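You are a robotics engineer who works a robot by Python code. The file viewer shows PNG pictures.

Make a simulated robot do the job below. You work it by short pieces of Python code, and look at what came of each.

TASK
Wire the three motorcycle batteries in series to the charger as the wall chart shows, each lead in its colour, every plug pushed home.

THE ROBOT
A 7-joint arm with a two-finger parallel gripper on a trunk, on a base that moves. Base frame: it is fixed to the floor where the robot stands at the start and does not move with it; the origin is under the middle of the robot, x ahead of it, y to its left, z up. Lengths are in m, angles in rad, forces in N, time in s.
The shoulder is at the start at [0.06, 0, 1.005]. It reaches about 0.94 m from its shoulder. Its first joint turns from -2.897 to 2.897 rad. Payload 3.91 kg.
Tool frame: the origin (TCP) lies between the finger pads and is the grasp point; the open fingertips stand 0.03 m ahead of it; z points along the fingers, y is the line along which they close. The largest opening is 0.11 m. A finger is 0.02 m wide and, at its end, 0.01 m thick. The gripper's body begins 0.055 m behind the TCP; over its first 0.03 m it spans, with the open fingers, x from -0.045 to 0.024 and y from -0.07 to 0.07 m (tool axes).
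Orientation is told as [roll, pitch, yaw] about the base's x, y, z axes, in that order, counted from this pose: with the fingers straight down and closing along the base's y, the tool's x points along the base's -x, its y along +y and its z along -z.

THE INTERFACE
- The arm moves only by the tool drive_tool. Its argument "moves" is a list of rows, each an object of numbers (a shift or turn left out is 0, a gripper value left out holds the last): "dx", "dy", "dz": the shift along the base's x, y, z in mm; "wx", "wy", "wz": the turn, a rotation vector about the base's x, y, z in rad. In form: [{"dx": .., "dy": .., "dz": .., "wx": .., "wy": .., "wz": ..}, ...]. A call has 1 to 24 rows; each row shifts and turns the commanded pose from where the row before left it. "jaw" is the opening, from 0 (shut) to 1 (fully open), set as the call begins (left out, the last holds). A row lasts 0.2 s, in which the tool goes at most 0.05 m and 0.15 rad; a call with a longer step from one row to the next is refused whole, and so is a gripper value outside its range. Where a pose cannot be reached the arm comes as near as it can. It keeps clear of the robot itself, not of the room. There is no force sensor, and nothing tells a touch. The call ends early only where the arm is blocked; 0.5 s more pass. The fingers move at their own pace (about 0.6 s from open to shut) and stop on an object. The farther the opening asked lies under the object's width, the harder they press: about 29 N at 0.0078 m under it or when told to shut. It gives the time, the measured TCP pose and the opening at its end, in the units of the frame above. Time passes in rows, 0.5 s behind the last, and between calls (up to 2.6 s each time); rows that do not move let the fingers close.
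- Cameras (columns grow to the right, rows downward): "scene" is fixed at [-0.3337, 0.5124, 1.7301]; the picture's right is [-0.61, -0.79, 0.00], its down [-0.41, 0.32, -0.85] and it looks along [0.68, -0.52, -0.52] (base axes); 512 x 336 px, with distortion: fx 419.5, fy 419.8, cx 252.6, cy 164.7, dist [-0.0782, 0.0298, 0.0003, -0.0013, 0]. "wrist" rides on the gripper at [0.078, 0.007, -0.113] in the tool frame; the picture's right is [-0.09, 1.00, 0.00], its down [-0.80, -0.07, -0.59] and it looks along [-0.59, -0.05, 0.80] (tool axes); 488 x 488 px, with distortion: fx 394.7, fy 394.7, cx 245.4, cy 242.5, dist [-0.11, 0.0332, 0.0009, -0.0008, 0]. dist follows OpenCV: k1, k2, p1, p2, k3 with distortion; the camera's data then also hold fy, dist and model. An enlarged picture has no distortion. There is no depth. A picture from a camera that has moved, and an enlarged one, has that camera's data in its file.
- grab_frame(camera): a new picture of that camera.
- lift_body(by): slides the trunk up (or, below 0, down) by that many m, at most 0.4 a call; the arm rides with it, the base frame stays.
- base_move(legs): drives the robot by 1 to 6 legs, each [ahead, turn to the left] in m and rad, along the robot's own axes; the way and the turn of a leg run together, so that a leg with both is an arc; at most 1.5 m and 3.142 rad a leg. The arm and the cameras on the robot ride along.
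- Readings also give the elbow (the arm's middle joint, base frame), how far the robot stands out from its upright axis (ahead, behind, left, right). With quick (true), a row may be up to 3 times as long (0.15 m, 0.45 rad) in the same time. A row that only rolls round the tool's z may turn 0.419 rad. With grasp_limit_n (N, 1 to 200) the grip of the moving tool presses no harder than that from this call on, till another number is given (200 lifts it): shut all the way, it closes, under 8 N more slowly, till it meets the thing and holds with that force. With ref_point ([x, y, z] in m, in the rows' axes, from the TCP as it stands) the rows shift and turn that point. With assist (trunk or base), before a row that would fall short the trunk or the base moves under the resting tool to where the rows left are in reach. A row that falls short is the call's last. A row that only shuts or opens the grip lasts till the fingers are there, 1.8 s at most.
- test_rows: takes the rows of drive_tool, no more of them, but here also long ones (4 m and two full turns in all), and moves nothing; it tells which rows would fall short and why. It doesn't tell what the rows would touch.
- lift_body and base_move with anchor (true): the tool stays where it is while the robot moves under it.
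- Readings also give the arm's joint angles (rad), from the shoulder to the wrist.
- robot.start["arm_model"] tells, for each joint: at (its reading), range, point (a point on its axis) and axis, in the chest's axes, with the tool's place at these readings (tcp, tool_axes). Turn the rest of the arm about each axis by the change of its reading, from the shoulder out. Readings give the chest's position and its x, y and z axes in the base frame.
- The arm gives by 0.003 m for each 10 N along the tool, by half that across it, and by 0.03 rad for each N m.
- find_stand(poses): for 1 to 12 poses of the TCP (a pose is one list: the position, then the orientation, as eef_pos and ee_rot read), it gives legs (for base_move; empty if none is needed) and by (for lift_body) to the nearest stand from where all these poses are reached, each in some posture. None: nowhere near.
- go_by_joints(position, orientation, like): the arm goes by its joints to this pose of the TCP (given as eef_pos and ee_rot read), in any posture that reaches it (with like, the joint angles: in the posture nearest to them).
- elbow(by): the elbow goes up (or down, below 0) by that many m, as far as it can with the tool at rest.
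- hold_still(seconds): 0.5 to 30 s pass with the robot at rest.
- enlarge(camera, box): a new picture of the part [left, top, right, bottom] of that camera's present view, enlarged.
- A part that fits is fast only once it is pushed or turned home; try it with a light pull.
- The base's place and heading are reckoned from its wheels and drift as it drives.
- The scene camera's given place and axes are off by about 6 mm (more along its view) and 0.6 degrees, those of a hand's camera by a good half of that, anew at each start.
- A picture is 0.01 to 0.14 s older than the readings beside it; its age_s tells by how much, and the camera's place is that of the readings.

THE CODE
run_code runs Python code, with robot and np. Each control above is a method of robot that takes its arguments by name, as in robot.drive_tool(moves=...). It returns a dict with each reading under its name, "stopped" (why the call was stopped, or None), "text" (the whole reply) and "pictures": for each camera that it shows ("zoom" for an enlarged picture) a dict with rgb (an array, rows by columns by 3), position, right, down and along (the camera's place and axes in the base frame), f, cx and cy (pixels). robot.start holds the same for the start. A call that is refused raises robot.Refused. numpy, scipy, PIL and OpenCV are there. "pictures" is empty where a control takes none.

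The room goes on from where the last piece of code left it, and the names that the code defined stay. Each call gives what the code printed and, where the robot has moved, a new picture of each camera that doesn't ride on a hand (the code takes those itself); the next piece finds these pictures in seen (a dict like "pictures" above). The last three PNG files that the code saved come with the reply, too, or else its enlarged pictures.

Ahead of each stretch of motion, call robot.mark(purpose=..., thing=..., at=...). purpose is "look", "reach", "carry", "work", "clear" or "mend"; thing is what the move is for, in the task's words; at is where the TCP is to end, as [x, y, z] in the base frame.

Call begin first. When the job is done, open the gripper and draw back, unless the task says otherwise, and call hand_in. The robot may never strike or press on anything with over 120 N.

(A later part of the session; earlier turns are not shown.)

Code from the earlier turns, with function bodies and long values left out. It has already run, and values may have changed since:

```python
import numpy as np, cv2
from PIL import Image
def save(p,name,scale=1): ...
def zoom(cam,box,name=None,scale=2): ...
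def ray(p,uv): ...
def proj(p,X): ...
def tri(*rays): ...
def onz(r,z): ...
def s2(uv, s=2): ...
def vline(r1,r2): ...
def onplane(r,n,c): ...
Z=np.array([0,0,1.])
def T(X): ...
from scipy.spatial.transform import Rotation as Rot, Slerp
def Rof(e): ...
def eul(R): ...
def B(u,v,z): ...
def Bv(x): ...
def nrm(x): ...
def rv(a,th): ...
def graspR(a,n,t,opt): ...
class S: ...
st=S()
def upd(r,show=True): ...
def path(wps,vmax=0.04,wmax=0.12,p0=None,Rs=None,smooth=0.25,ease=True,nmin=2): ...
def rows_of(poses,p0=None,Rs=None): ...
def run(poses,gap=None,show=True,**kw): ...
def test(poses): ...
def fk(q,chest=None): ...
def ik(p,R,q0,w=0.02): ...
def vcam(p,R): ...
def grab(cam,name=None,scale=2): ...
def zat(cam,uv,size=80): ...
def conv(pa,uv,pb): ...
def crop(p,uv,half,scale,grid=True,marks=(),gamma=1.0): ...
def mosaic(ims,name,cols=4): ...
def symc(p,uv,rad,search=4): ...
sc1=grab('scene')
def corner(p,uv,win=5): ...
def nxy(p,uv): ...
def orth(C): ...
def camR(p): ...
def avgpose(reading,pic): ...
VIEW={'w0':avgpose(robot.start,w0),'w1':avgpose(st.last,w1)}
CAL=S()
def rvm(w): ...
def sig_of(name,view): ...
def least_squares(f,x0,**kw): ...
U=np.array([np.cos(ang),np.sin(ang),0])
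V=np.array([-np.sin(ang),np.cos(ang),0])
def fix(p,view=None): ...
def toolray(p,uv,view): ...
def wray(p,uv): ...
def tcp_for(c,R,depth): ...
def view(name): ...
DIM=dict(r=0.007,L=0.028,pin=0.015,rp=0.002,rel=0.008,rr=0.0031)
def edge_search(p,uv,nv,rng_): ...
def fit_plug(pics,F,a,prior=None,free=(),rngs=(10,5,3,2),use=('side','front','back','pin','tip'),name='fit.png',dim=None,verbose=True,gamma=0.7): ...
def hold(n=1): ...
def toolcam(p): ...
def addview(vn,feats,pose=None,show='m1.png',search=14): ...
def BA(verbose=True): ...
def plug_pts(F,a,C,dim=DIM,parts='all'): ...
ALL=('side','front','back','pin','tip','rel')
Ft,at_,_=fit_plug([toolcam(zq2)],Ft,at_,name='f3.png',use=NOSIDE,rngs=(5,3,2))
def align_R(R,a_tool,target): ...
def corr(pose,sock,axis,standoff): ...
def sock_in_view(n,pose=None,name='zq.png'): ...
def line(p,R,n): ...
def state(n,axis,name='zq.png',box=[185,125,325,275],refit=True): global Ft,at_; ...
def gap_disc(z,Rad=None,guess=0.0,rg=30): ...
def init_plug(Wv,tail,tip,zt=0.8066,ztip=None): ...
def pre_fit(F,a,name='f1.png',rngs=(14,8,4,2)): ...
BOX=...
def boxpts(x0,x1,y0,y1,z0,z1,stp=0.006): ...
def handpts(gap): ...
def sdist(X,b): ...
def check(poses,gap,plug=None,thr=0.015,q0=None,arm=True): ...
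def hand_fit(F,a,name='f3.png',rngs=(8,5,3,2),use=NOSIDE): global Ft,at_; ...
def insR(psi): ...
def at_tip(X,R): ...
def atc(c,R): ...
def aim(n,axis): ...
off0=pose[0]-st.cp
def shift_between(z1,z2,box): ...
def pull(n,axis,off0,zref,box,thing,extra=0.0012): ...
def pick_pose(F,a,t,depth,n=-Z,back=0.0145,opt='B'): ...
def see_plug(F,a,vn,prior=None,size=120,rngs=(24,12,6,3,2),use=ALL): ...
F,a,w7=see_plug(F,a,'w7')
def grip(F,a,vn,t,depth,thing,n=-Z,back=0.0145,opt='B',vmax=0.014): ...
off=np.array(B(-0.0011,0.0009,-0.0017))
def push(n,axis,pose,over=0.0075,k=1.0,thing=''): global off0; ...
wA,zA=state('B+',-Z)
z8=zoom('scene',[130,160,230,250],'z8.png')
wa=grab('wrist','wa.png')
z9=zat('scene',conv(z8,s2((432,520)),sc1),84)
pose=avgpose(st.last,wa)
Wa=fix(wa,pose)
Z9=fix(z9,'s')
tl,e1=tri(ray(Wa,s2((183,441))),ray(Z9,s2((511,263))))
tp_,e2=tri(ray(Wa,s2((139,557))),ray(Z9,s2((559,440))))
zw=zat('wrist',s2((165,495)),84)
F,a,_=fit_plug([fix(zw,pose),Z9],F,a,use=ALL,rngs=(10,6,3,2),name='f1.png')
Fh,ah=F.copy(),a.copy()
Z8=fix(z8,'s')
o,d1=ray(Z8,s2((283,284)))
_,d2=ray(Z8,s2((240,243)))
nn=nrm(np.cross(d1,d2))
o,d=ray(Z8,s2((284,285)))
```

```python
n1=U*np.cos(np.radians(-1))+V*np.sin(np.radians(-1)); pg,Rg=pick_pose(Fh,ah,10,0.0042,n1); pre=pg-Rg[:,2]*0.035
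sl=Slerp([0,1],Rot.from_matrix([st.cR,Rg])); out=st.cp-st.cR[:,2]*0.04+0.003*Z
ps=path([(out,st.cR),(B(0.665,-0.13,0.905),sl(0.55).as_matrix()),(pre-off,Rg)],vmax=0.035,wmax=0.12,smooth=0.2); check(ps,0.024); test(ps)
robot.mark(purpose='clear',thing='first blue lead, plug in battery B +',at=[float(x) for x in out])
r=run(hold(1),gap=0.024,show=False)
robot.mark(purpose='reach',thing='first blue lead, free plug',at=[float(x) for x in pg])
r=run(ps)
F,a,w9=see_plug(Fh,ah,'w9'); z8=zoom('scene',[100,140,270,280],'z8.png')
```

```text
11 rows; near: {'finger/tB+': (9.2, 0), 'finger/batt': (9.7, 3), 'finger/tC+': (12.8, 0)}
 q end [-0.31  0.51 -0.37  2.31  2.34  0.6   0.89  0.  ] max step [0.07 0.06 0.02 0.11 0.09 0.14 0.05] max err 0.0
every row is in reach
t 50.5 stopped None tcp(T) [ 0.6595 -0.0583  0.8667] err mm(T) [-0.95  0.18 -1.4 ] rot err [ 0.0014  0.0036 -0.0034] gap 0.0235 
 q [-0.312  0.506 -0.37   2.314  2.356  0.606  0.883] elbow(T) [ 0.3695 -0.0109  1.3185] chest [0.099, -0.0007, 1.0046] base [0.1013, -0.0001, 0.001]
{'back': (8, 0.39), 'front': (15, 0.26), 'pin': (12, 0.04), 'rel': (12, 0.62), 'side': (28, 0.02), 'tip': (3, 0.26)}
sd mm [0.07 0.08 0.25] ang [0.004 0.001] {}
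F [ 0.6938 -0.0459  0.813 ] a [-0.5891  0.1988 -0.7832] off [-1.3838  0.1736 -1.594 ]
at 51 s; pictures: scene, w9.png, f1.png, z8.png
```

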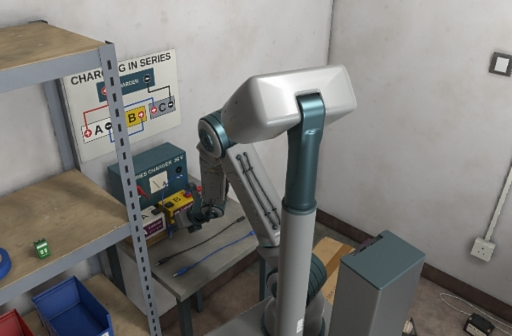

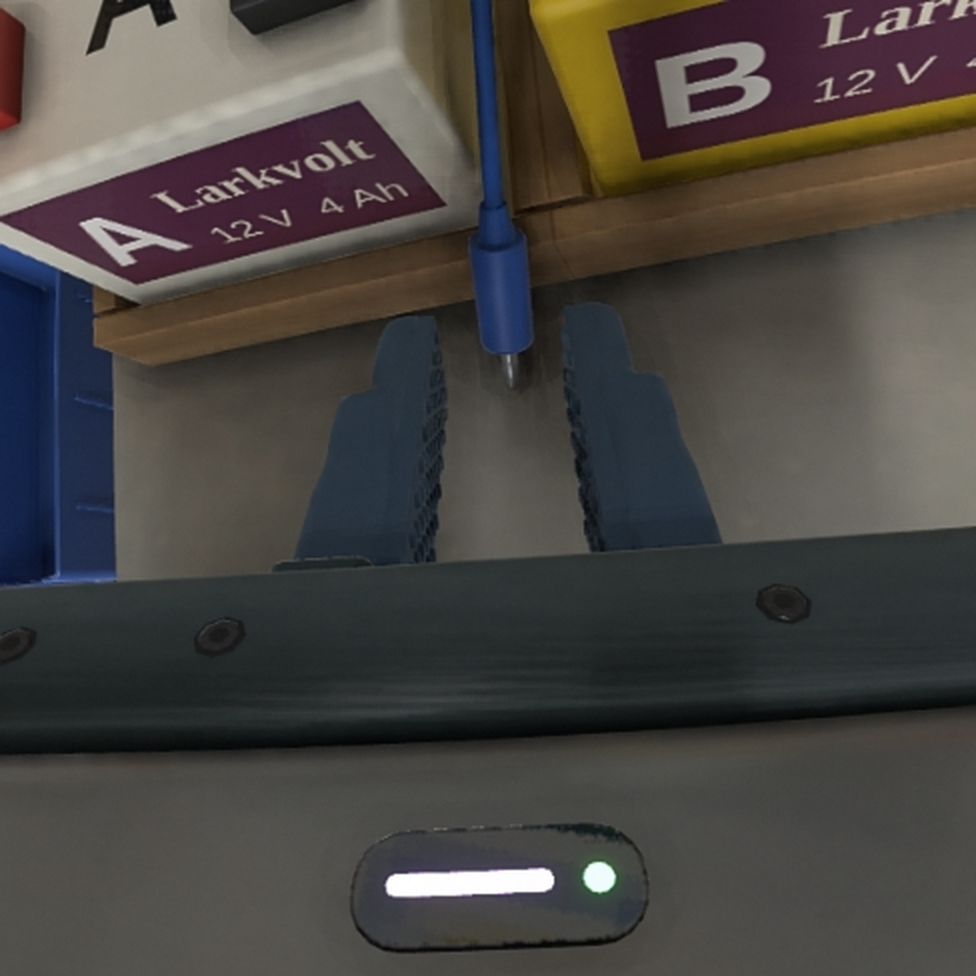

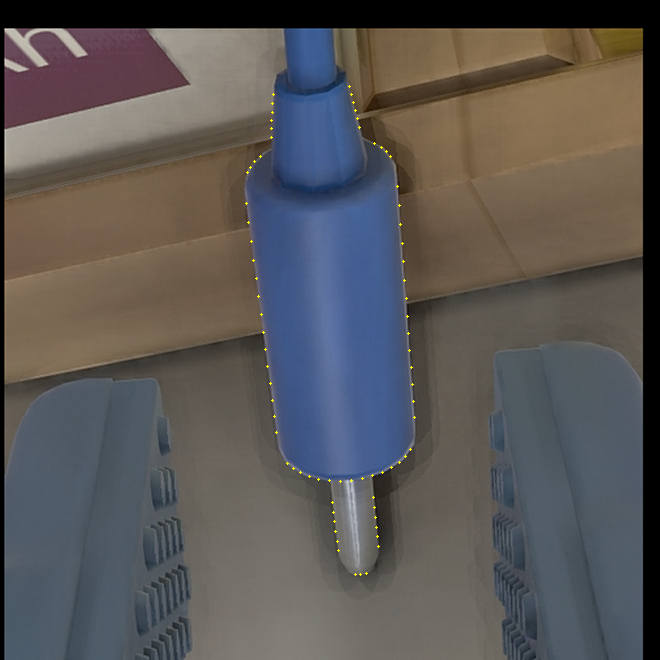

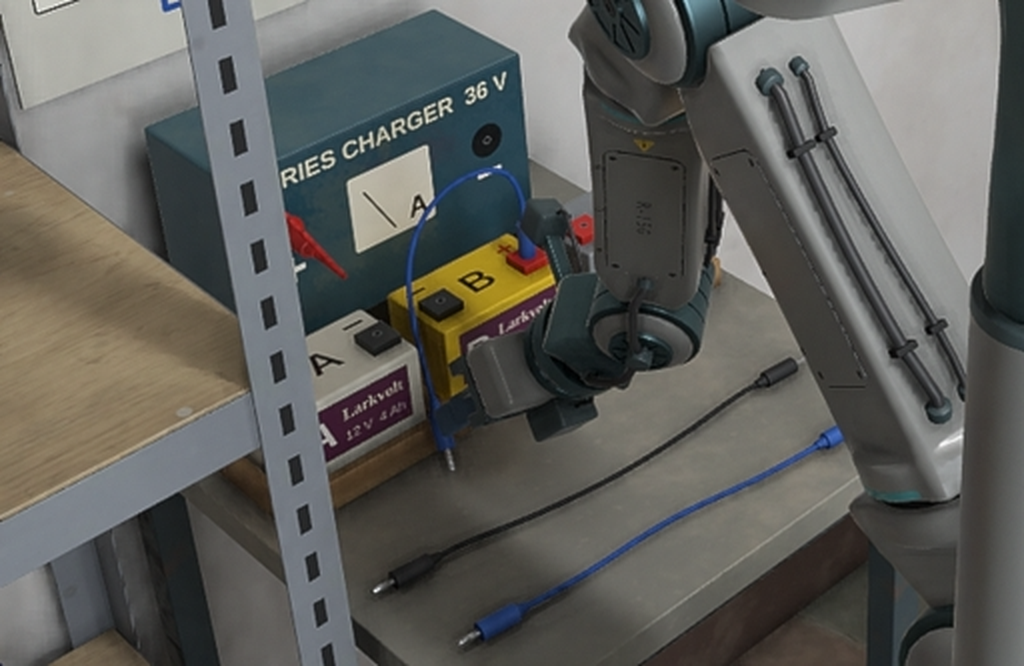

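```python
f,b=grip(F,a,'w9',10,0.0045,'first blue lead, free plug',n=n1)
if abs(f[1])<0.003 and (f-b*0.014)[2]<0.0278:
    r=run(hold(1),gap=0); hand_fit(f*[1,0,1],b*[1,0,1])
    Ri=insR(32); hov=at_tip(CAL.X['A-']+0.009*Z,Ri)-off; sl=Slerp([0,1],Rot.from_matrix([st.cR,Ri]))
    ps=path([(st.cp+0.025*Z-0.012*U,st.cR),atc(B(0.688,-0.05,0.915),sl(0.7).as_matrix()),atc(B(0.715,-0.047,0.942),Ri),(hov+0.004*Z-0.008*Ri[:,2],Ri),(hov,Ri)],vmax=0.025,wmax=0.12,smooth=0.2)
    check(ps,0.012,(Ft,at_)); test(ps)
```

```text
5 rows; near: {'finger/tray': (0.6, 4)}
t 51.7 stopped None tcp(T) [ 0.6833 -0.0536  0.8434] err mm(T) [-2.72 -0.64 -0.5 ] rot err [0.0031 0.0043 0.0021] gap 0.0235 
 q [-0.34   0.604 -0.382  2.229  2.365  0.607  0.909] elbow(T) [0.4016 0.0016 1.2982] chest [0.099, -0.0004, 1.0052] base [0.1013, -0.0001, 0.001]
{'back': (8, 0.26), 'front': (15, 0.43), 'pin': (12, 0.13), 'rel': (12, 0.47), 'side': (28, 0.26), 'tip': (3, 0.19)}
sd mm [0.13 0.02 0.19] ang [0.002 0.003] {}
in tool F [-0.015  -0.0006  0.0298] a [-0.9846  0.0015  0.1748] tilt 10.1 centre [-0.0013 -0.0007  0.0274] pose-cmd [-2.8956 -0.6606 -0.146 ]
t 52.3 stopped None tcp(T) [ 0.6839 -0.0547  0.8441] err mm(T) [-2.08 -1.66  0.2 ] rot err [0.0032 0.0043 0.0011] gap 0.0116 
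 q [-0.342  0.604 -0.384  2.229  2.368  0.607  0.909] elbow(T) [0.4005 0.0035 1.2988] chest [0.099, -0.0007, 1.0052] base [0.1013, -0.0001, 0.001]
{'back': (8, 0.35), 'front': (15, 0.19), 'pin': (12, 0.02), 'rel': (12, 0.28), 'tip': (3, 0.01)}
sd mm [0.17 0.02 0.26] ang [0.003 0.004] {}
Ft [-0.0155 -0.      0.029 ] a [-0.9852 -0.0052  0.1714] tilt 9.9 tip [-0.0308 -0.0001  0.0316]
12 rows; near: {'plug/batt': (6.5, 0), 'plug/table': (8.0, 0), 'finger/tray': (9.7, 0), 'finger/batt': (10.8, 0), 'plug/tA-': (11.2, 11), 'plug/tray': (13.7, 0)}
 q end [-0.19  0.68 -0.4   2.14  2.25  1.35  0.44  0.  ] max step [0.03 0.04 0.02 0.06 0.03 0.12 0.09] max err 0.0
every row is in reach
at 52 s; pictures: scene, f1.png, f3.png
```

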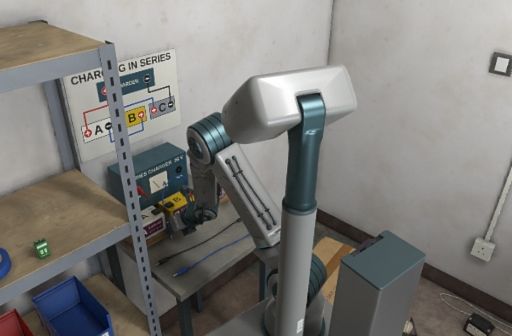

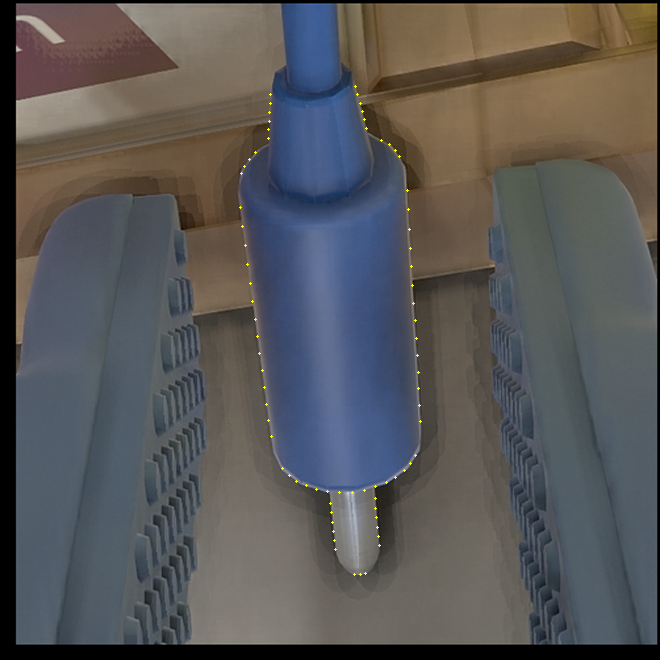

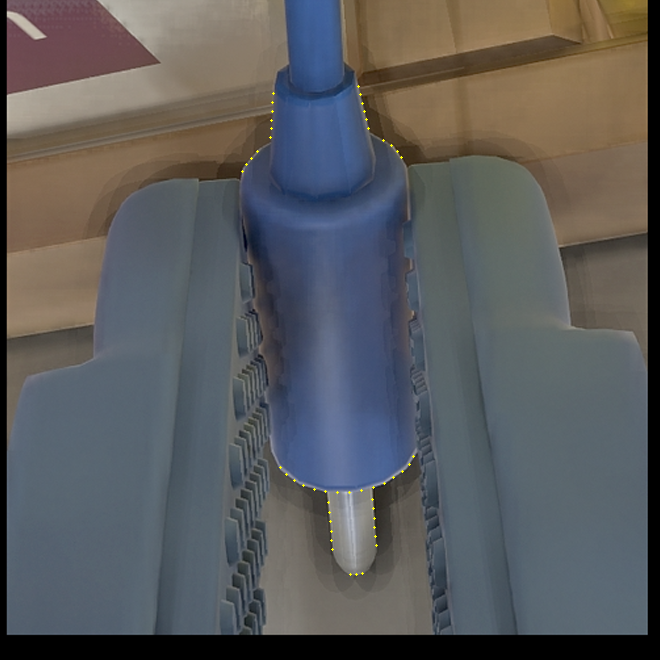

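```python
robot.mark(purpose='carry',thing='first blue lead, plug for battery A -',at=[float(x) for x in hov])
r=run(ps)
pose,tip=aim('A-',-Z); z8=zoom('scene',[100,140,270,280],'z8.png'); wa=grab('wrist','wa.png')
```

```text
t 55.1 stopped None tcp(T) [ 0.7248 -0.0482  0.9388] err mm(T) [-0.79 -0.11 -1.34] rot err [-0.0011 -0.0001 -0.0028] gap 0.0116 
 q [-0.183  0.677 -0.391  2.142  2.251  1.347  0.431] elbow(T) [ 0.4226 -0.0353  1.2784] chest [0.0996, 0.0001, 1.0056] base [0.1013, -0.0001, 0.001]
{'back': (8, 0.47), 'front': (15, 0.27), 'pin': (12, 0.21), 'rel': (12, 0.24), 'tip': (3, 0.19)}
sd mm [0.17 0.02 0.25] ang [0.003 0.004] {}
Ft [-0.0161 -0.      0.0298] a [-0.9868 -0.0056  0.162 ] tilt 9.3 tip [-0.0313 -0.0001  0.0323]
sym 0.97 shift mm [0.0155 0.6712 0.3429]
tip-socket mm [0.8164 0.0762 9.4327] axis [-0.0082 -0.0052 -1.    ] pose-cmd [-0.8033  0.7249 -0.556 ]
at 55 s; pictures: scene, zq.png, z8.png, wa.png
```

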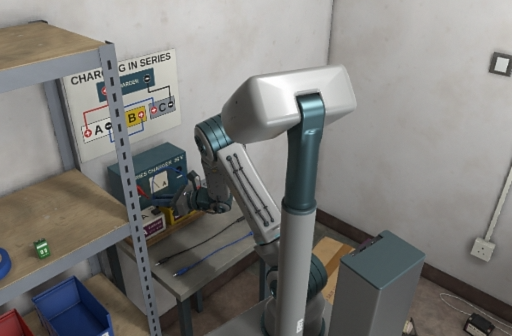

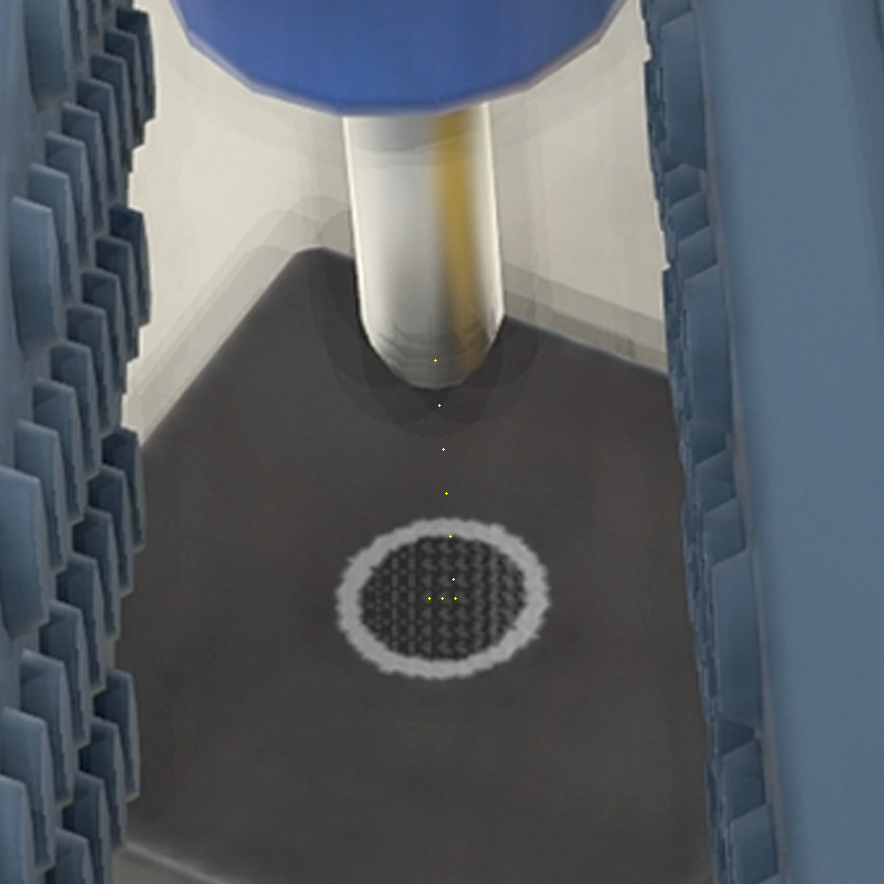

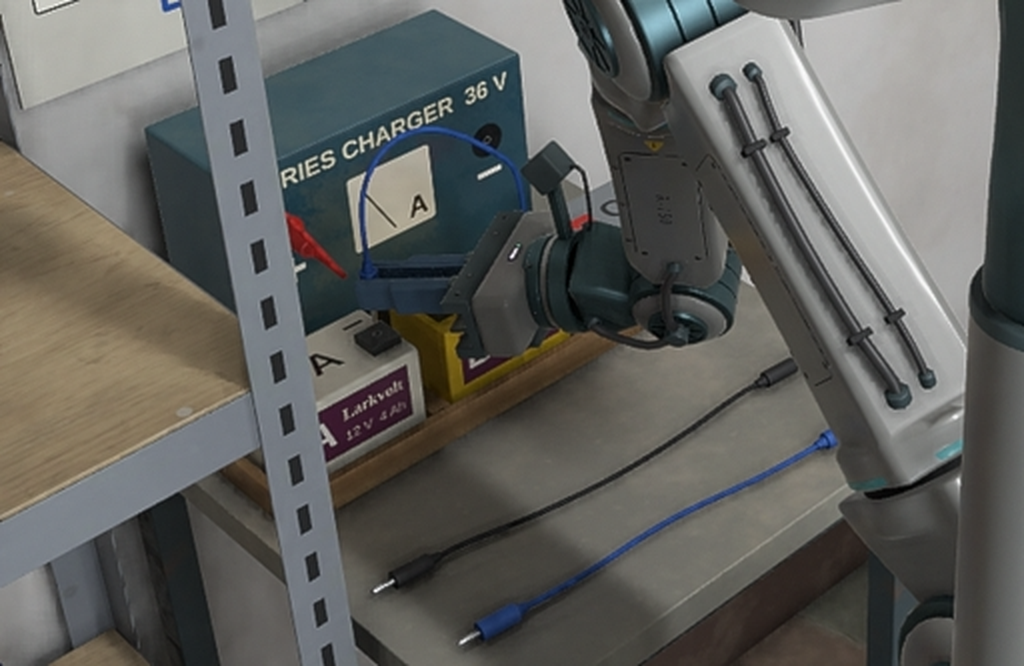

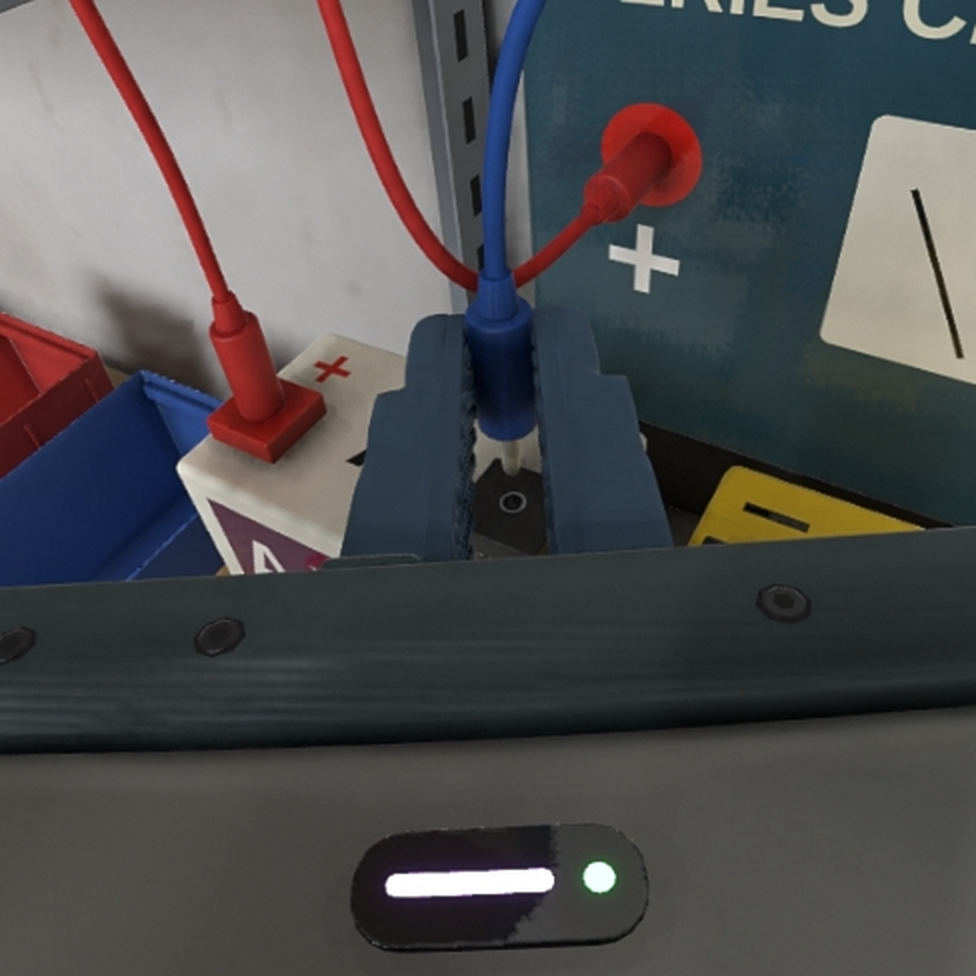

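```python
r=push('A-',-Z,pose,k=0.7,thing='first blue lead, push the plug home in battery A -')
wA,zA=state('A-',-Z)
Image.fromarray(crop(zA,(244,300),150,3,False,gamma=0.55)).save('zq.png')
```

```text
t 57.2 stopped None tcp(T) [ 0.7247 -0.0481  0.9128] err mm(T) [-0.09  0.19  5.26] rot err [ 0.0085 -0.0181 -0.0026] gap 0.0116 
 q [-0.173  0.761 -0.38   2.131  2.293  1.424  0.382] elbow(T) [ 0.4447 -0.0409  1.2559] chest [0.0975, 0.0007, 1.0051] base [0.1013, -0.0001, 0.001]
slip mm [-0.1   0.02  0.13] | face - socket mm [ 0.66  0.34 -2.01] pose-cmd [-0.87  0.77  4.52] rot [ 0.0089 -0.0173 -0.0024]
at 57 s; pictures: scene, zq.png
```

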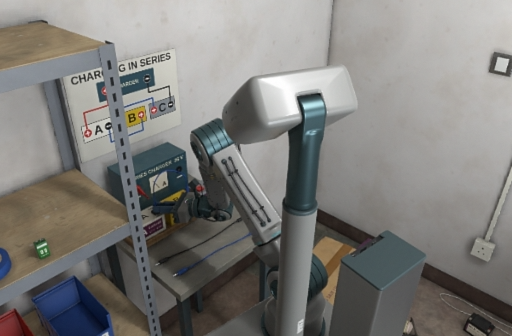

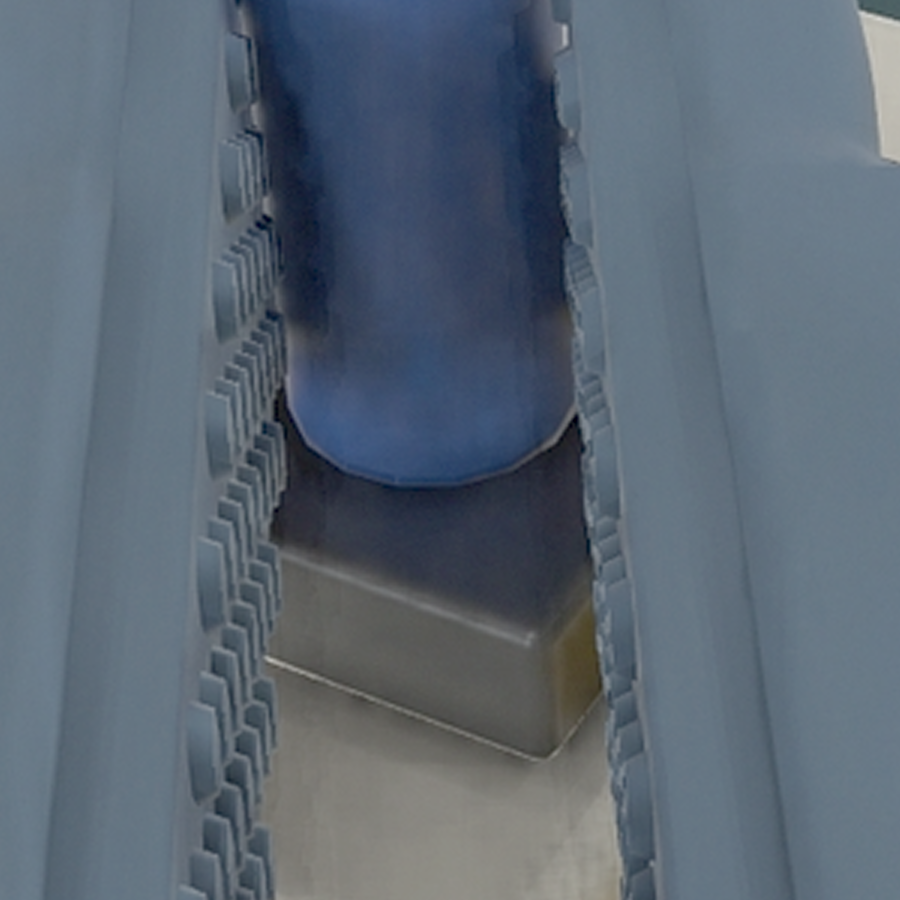

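```python
zC=pull('A-',-Z,off0,zA,(200,335,285,410),'first blue lead, light pull on the plug in battery A -',extra=0.0008)
W7=fix(w7,VIEW['w7']); Fk,ak=init_plug(W7,(218,233),(268,404)); print(T(Fk),T(ak))
pg,Rg=pick_pose(Fk,ak,9,0.004); pre=pg-Rg[:,2]*0.035
sl=Slerp([0,1],Rot.from_matrix([st.cR,Rg])); out=st.cp-st.cR[:,2]*0.04+0.003*Z
ps=path([(out,st.cR),(B(0.615,-0.18,0.915),sl(0.6).as_matrix()),(pre+0.012*Z+0.012*V-off,sl(0.95).as_matrix()),(pre-off,Rg)],vmax=0.04,wmax=0.14); check(ps,0.024); test(ps)
```

```text
dev 5.08
t 58.0 stopped None tcp(T) [ 0.7249 -0.048   0.9131] err mm(T) [ 0.12  0.26 -0.31] rot err [ 0.0053 -0.0081 -0.0019] gap 0.0116 
 q [-0.175  0.75  -0.382  2.135  2.286  1.41   0.387] elbow(T) [ 0.4393 -0.0392  1.2581] chest [0.0992, -0.0, 1.0047] base [0.1013, -0.0001, 0.001]
slip mm [-0.04  0.02 -0.05] | face - socket mm [ 0.73 -0.2  -1.11] pose-cmd [-0.48  0.42 -0.26] rot [ 0.0047 -0.0078 -0.0029]
gap change (0.14, np.int64(0), 1.0)
init len 0.0495175837601318
[ 0.5903 -0.2892  0.8066] [-0.0839 -0.9965  0.    ]
16 rows; near: {'finger/tA-': (9.9, 0), 'finger/tB-': (13.2, 1)}
 q end [-0.47  0.83 -1.05  1.89  0.78  0.84  0.56  0.  ] max step [0.04 0.05 0.06 0.03 0.13 0.07 0.03] max err 0.0
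every row is in reach
at 58 s; pictures: scene, zq.png
```

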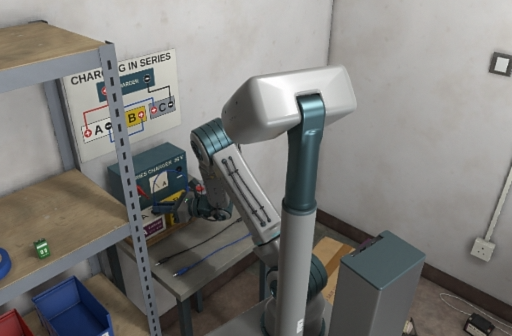

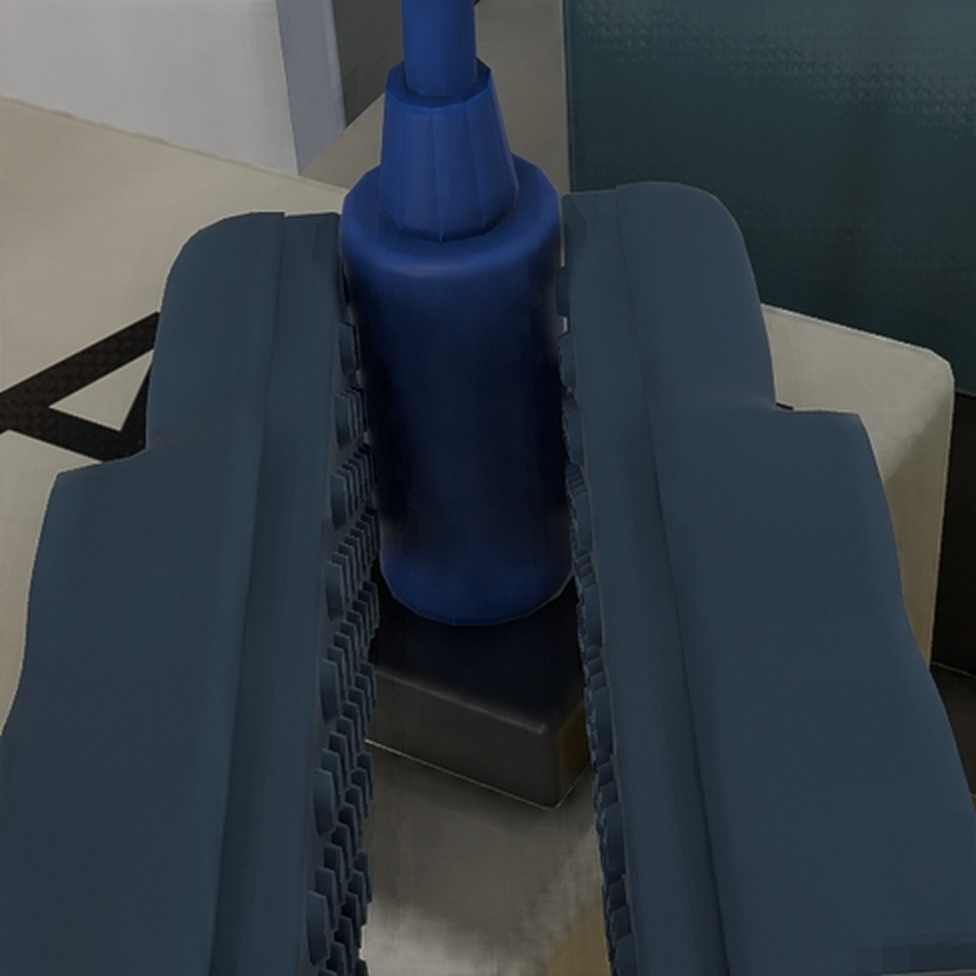

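```python
r=run(line(st.cp+0.002*Z,st.cR,1)); w_,zD=state('A-',-Z,name=None); gc=shift_between(zA,zD,(200,335,285,410)); print(gc)
if gc[0]<0.45:
    out=st.cp-st.cR[:,2]*0.04+0.002*Z
    ps=path([(out,st.cR),(B(0.615,-0.18,0.915),sl(0.6).as_matrix()),(pre+0.012*Z+0.012*V-off,sl(0.95).as_matrix()),(pre-off,Rg)],vmax=0.04,wmax=0.14)
    robot.mark(purpose='clear',thing='first blue lead, plug in battery A -',at=[float(x) for x in out])
    r=run(hold(1),gap=0.024,show=False)
    robot.mark(purpose='reach',thing='black lead, right plug',at=[float(x) for x in pg])
    r=run(ps)
    F,a,w10=see_plug(Fk,ak,'w10'); z8=zoom('scene',[100,140,270,280],'z8.png')
```

```text
t 58.4 stopped None tcp(T) [ 0.7251 -0.0479  0.9132] err mm(T) [ 0.34  0.32 -2.21] rot err [ 0.0007  0.0008 -0.0029] gap 0.0116 
 q [-0.176  0.747 -0.382  2.135  2.283  1.401  0.393] elbow(T) [ 0.4401 -0.037   1.2607] chest [0.0994, -0.0001, 1.0047] base [0.1013, -0.0001, 0.003]
slip mm [-0.04  0.03 -0.08] | face - socket mm [ 0.88 -0.19 -1.41] pose-cmd [-0.15  0.51 -2.35] rot [ 0.0023  0.0003 -0.0035]
(0.32, np.int64(0), 0.99)
t 62.7 stopped None tcp(T) [ 0.5931 -0.2653  0.867 ] err mm(T) [-0.35  0.91 -1.55] rot err [-0.0051 -0.0016  0.0017] gap 0.0236 
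 q [-0.464  0.817 -1.025  1.894  0.759  0.819  0.579] elbow(T) [0.4446 0.028  1.2497] chest [0.0995, -0.0012, 1.0047] base [0.1013, -0.0001, 0.001]
{'back': (8, 0.5), 'front': (15, 0.47), 'pin': (12, 0.06), 'rel': (12, 0.48), 'side': (28, 0.03), 'tip': (3, 0.2)}
sd mm [0.02 0.17 0.23] ang [0.002 0.005] {}
F [ 0.5897 -0.2923  0.8041] a [-0.0852 -0.9961  0.0237] off [-0.7008  1.0856 -1.9634]
at 63 s; pictures: scene, w10.png, f1.png, z8.png
```

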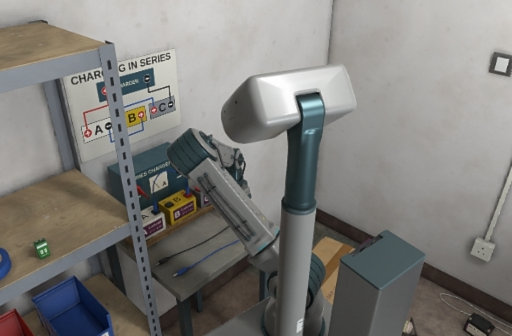

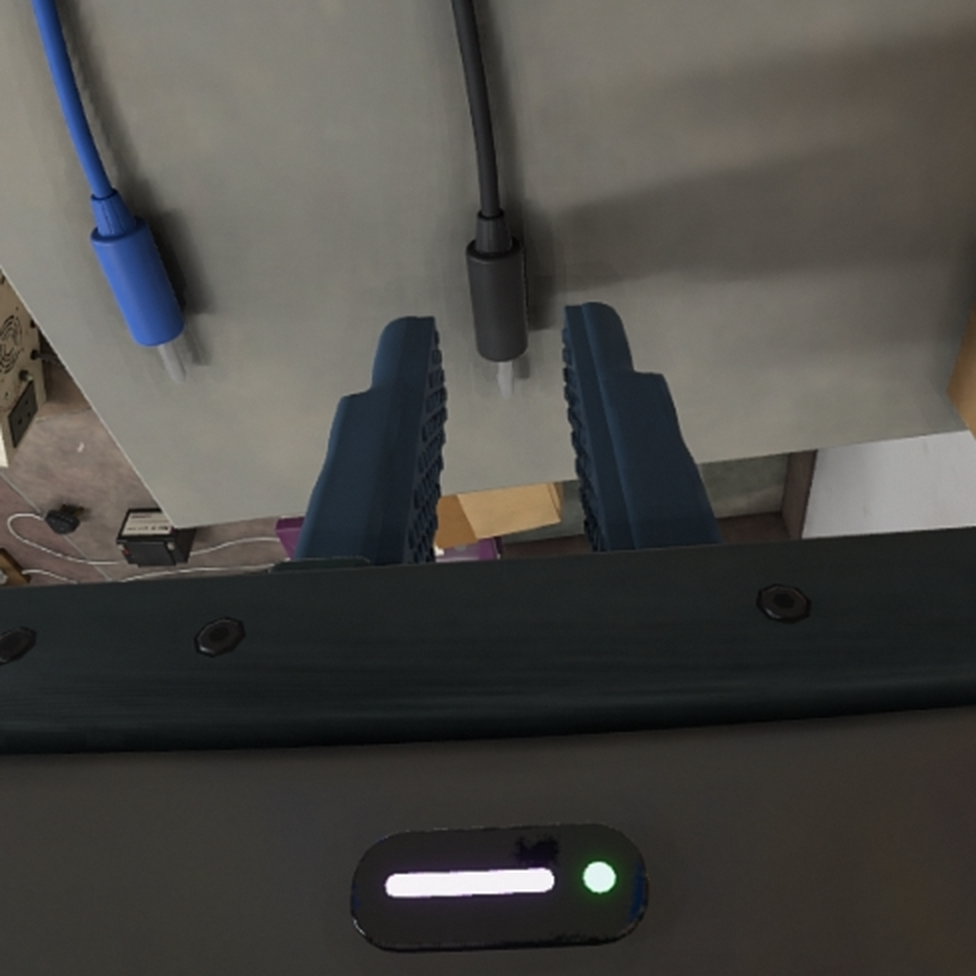

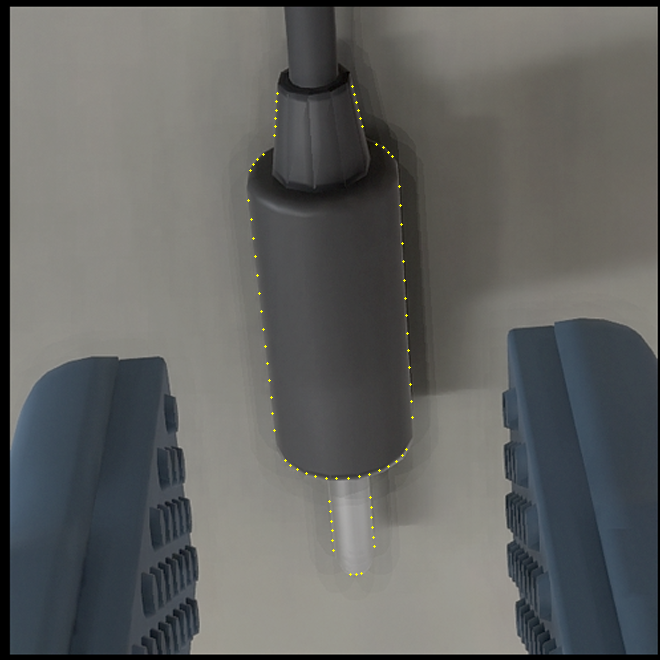

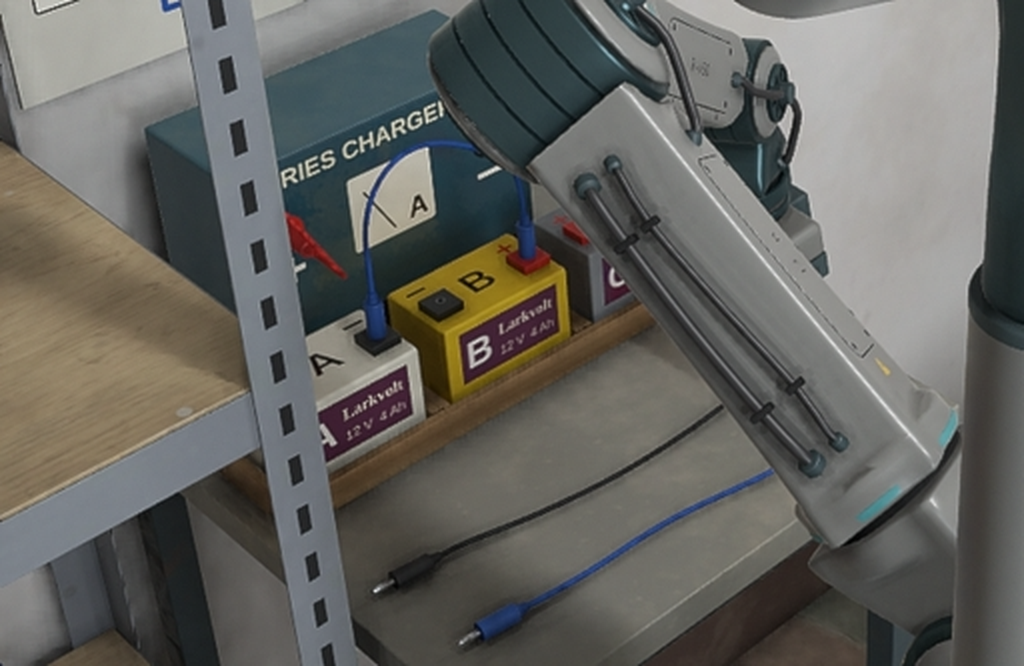

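```python
DIM0=dict(DIM)
def relie(F,a,vn,z=0.8066):
    Wv=fix(grab('wrist'),VIEW[vn]); g=proj(Wv,F-a*0.01)[0]; zz_=zat('wrist',g,110); o=Wv['position']; F=o+(F-o)*(z-o[2])/(F[2]-o[2])
    F,a,d=fit_plug([fix(zz_,VIEW[vn])],F,nrm([a[0],a[1],0]),prior=lambda F,a:[(F[2]-z)/1e-4,a[2]/0.002],free=('r','L','pin','r1','r2','rp'),rngs=(8,4,2),use=ALL,name=None,dim=DIM0); print(T(F),T(a)); return F,a,d
F,a,d=relie(F,a,'w10'); DIM.update({k:float(d[k]) for k in ('r','r1','r2','rp')}); 
f,b=grip(F,a,'w10',9,0.0043,'black lead, right plug')
if abs(f[1])<0.003 and (f-b*0.014)[2]<0.0285:
    r=run(hold(1),gap=0); hand_fit(f*[1,0,1],b*[1,0,1])
```

```text
{'back': (8, 0.42), 'front': (15, 0.48), 'pin': (12, 0.27), 'rel': (12, 0.49), 'side': (28, 0.02), 'tip': (3, 0.24)}
sd mm [0.02 0.08 0.1 ] ang [0.001 0.002] {'r': np.float64(0.0064), 'L': np.float64(0.02749), 'pin': np.float64(0.01568), 'r1': np.float64(0.00433), 'r2': np.float64(0.00283), 'rp': np.float64(0.00134)}
[ 0.59   -0.2903  0.8066] [-0.082  -0.9966 -0.0002]
5 rows; near: {'finger/table': (0.8, 4)}
t 64.1 stopped None tcp(T) [ 0.5916 -0.2709  0.8313] err mm(T) [-0.68  2.08 -2.65] rot err [-0.0041  0.0003  0.0005] gap 0.0236 
 q [-0.405  0.862 -0.953  1.901  0.813  0.752  0.538] elbow(T) [0.457  0.0165 1.2357] chest [0.0993, -0.0015, 1.0046] base [0.1013, -0.0001, 0.001]
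{'back': (8, 0.28), 'front': (15, 0.44), 'pin': (12, 0.34), 'rel': (12, 0.87), 'side': (28, 0.5), 'tip': (3, 0.85)}
sd mm [0.14 0.02 0.2 ] ang [0.003 0.004] {}
in tool F [-0.0143  0.0004  0.0285] a [-0.988   0.0022  0.1543] tilt 8.9 centre [-0.0006  0.0003  0.0264] pose-cmd [-1.4966  0.756  -2.5054]
t 64.6 stopped None tcp(T) [ 0.5917 -0.2709  0.831 ] err mm(T) [-0.58  2.06 -2.95] rot err [-0.0041  0.0003  0.0005] gap 0.0118 
 q [-0.405  0.862 -0.953  1.901  0.813  0.752  0.536] elbow(T) [0.457  0.0165 1.2357] chest [0.0994, -0.0015, 1.0046] base [0.1013, -0.0001, 0.001]
{'back': (8, 0.87), 'front': (15, 0.49), 'pin': (12, 0.23), 'rel': (12, 0.5), 'tip': (3, 0.21)}
sd mm [0.18 0.02 0.27] ang [0.003 0.004] {}
Ft [-0.015  -0.      0.0285] a [-0.9911 -0.0049  0.1327] tilt 7.6 tip [-0.0303 -0.0001  0.0305]
at 65 s; pictures: scene, f1.png, f3.png
```

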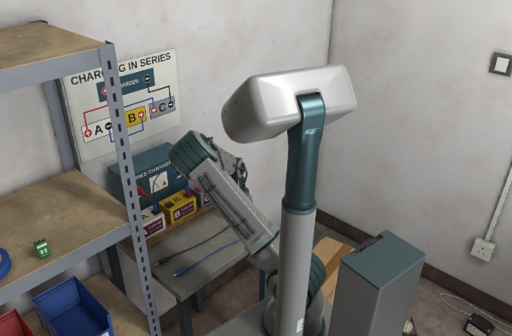

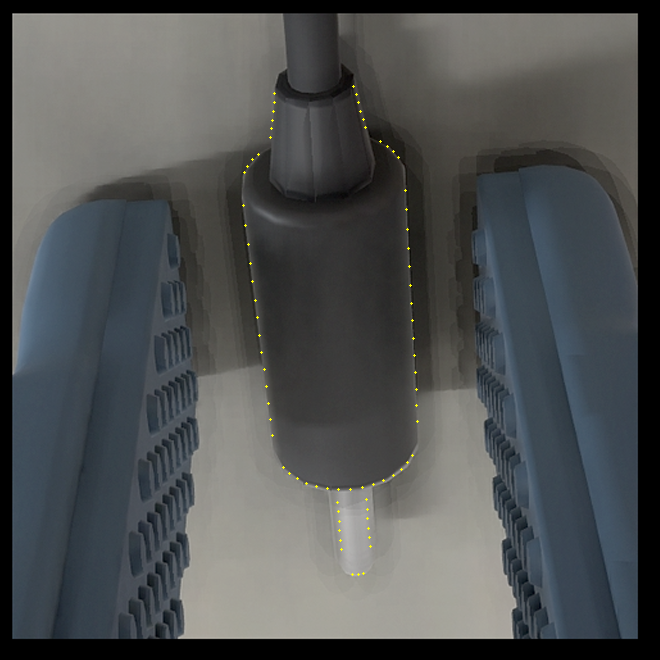

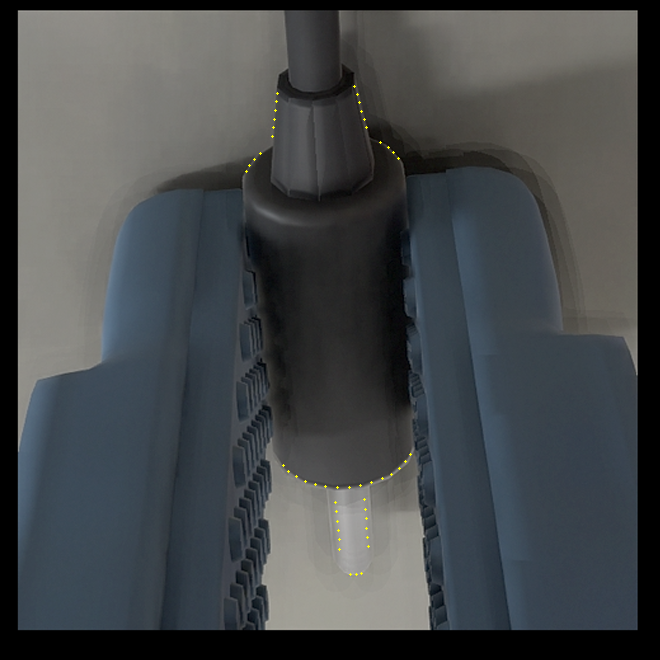

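```python
DIM['rp']=0.002
BOX['pB+']=(0.74,0.753,-0.175,-0.161,0.89,0.96); BOX['pA-']=(0.74,0.753,-0.04,-0.027,0.89,0.96); BOX['arch1']=(0.74,0.753,-0.15,-0.05,0.98,1.025)
Ft=np.array([-0.0143,0,0.0279]); at_=nrm([-0.989,-0.003,0.148])
Rc=align_R(graspR(U,-Z,8.5,'B'),at_,U); hov=at_tip(CAL.X['ch-']-0.009*U,Rc)-off; sl=Slerp([0,1],Rot.from_matrix([st.cR,Rc]))
ps=path([(st.cp+0.04*Z,st.cR),atc(B(0.64,-0.258,0.915),sl(0.65).as_matrix()),atc(B(0.715,-0.23,0.942),Rc),(hov-0.02*U,Rc),(hov,Rc)],vmax=0.03,wmax=0.13,smooth=0.2)
check(ps,0.012,(Ft,at_),thr=0.025); test(ps)
robot.mark(purpose='carry',thing='black lead, plug for the charger - socket',at=[float(x) for x in hov])
r=run(ps)
pose,tip=aim('ch-',U); z8=zoom('scene',[100,140,270,280],'z8.png'); wa=grab('wrist','wa.png')
```

```text
19 rows; near: {'housing/arch1': (0.7, 17), 'plug/charger': (7.5, 18), 'plug/table': (13.6, 0), 'finger/table': (14.4, 0), 'finger/pB+': (16.8, 16)}
 q end [-0.18  0.84 -0.58  1.14  0.52  1.15 -0.57  0.  ] max step [0.03 0.06 0.04 0.11 0.04 0.05 0.1 ] max err 0.0
every row is in reach
t 69.0 stopped None tcp(T) [ 0.7947 -0.2051  0.9647] err mm(T) [-1.07  2.44 -0.74] rot err [ 0.003  -0.0024  0.003 ] gap 0.0118 
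 q [-0.173  0.834 -0.569  1.15   0.518  1.143 -0.569] elbow(T) [ 0.4573 -0.0442  1.2384] chest [0.0993, -0.0015, 1.0044] base [0.1013, -0.0001, 0.001]
{'back': (8, 0.25), 'front': (15, 0.2), 'pin': (12, 0.13), 'rel': (12, 1.48), 'tip': (3, 0.23)}
sd mm [0.17 0.02 0.24] ang [0.003 0.004] {}
Ft [-0.0154 -0.0001  0.0292] a [-0.9915 -0.0081  0.1298] tilt 7.5 tip [-0.0308 -0.0002  0.0312]
sym 0.97 shift mm [-0.2586  0.4596 -0.2908]
tip-socket mm [-7.2748  1.4001 -1.1582] axis [ 0.9998 -0.0031  0.0203] pose-cmd [-0.6912  2.3284 -2.1246]
at 71 s; pictures: scene, zq.png, z8.png, wa.png
```

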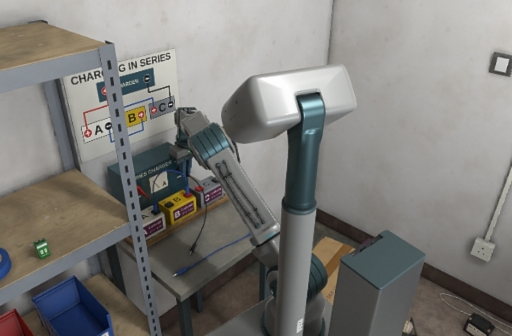

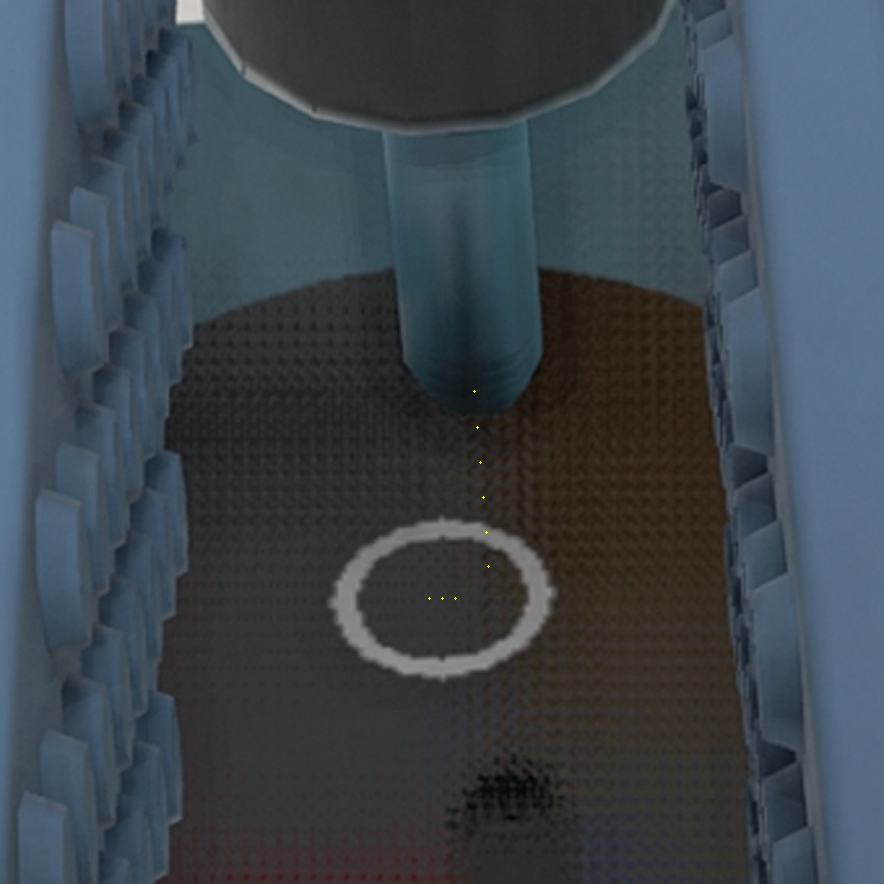

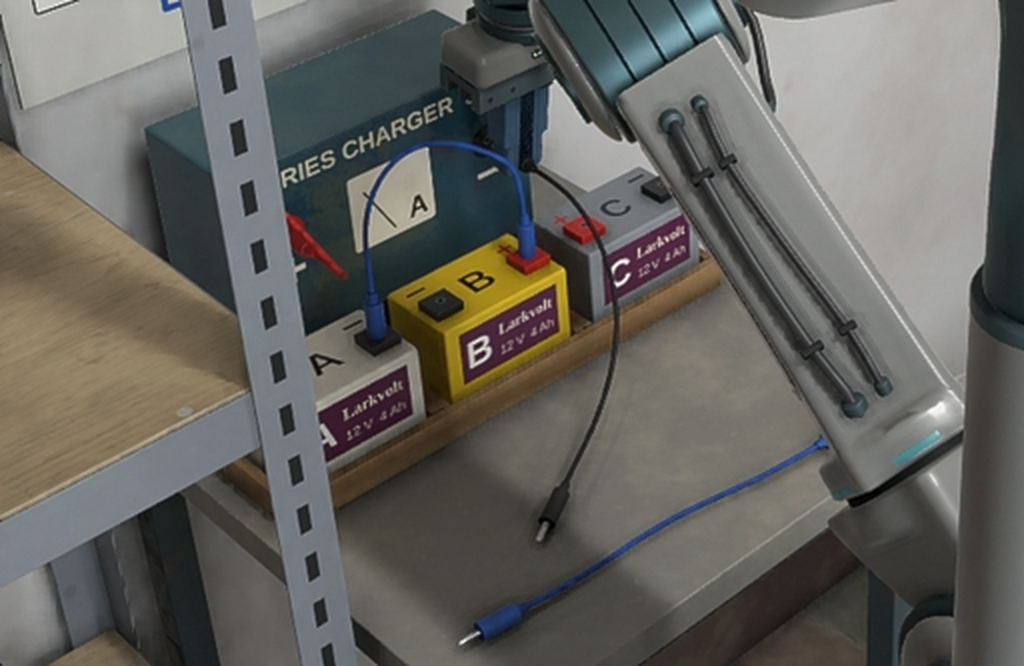

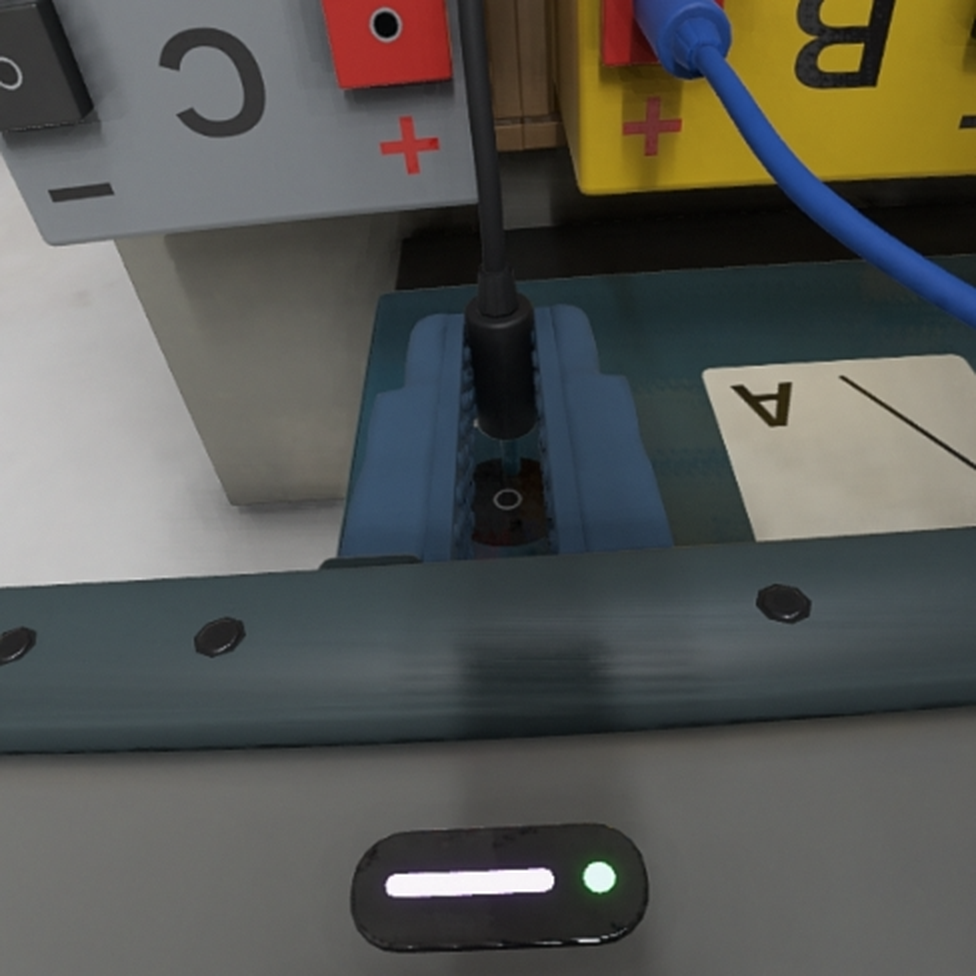

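```python
addview('w11',['C+','ch-'],search=25); sol=BA(1)
def debias(mm):
    global Ft
    Ft=Ft-nrm(Ft+at_*0.015-CAL.cp)*mm/1000
debias(1.1)
pose=CAL.vv['w11']; tip=pose[0]+pose[1]@(Ft+at_*DIM['pin']); print('tip-socket mm',T(tip-CAL.X['ch-'])*1000,'axis',T(pose[1]@at_),'pose-cmd',T(pose[0]-st.cp)*1000)
r=push('ch-',U,pose,over=0.0085,thing='black lead, push the plug home in the charger - socket')
wA,zA=state('ch-',U); print(gap_disc(zA))
Image.fromarray(crop(zA,(244,300),150,3,False,gamma=0.5)).save('zq.png')
```

```text
C+ [-5.1  8.8] 1.0
ch- [-5.6  5.5] 0.97
rms 0.35 max 1.9 wrist [-0.0039 -0.0028  0.0005 -0.0008 -0.0095 -0.0038] odo [-0.     -0.0002 -0.0002]
w11 [-0.0003  0.0002 -0.0001 -0.      0.0001  0.0002]
big []
tip-socket mm [-8.2106  1.406  -0.2442] axis [ 0.9998 -0.0029  0.0201] pose-cmd [-0.6894  2.1345 -1.9177]
t 73.0 stopped None tcp(T) [ 0.8211 -0.208   0.9647] err mm(T) [-7.26  0.94 -1.47] rot err [0.0078 0.0165 0.0005] gap 0.0118 
 q [-0.122  0.942 -0.555  0.93   0.515  1.272 -0.51 ] elbow(T) [ 0.482  -0.0609  1.203 ] chest [0.0974, -0.0008, 1.0037] base [0.1011, -0.0001, 0.001]
slip mm [-0.23  0.03 -0.1 ] | face - socket mm [ 0.69 -0.89 -1.57] pose-cmd [-8.21  1.07 -3.16] rot [0.0082 0.0178 0.001 ]
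[-0.76 -0.76 -0.72 -0.68 -0.63]
at 73 s; pictures: scene, m1.png, zq.png
```

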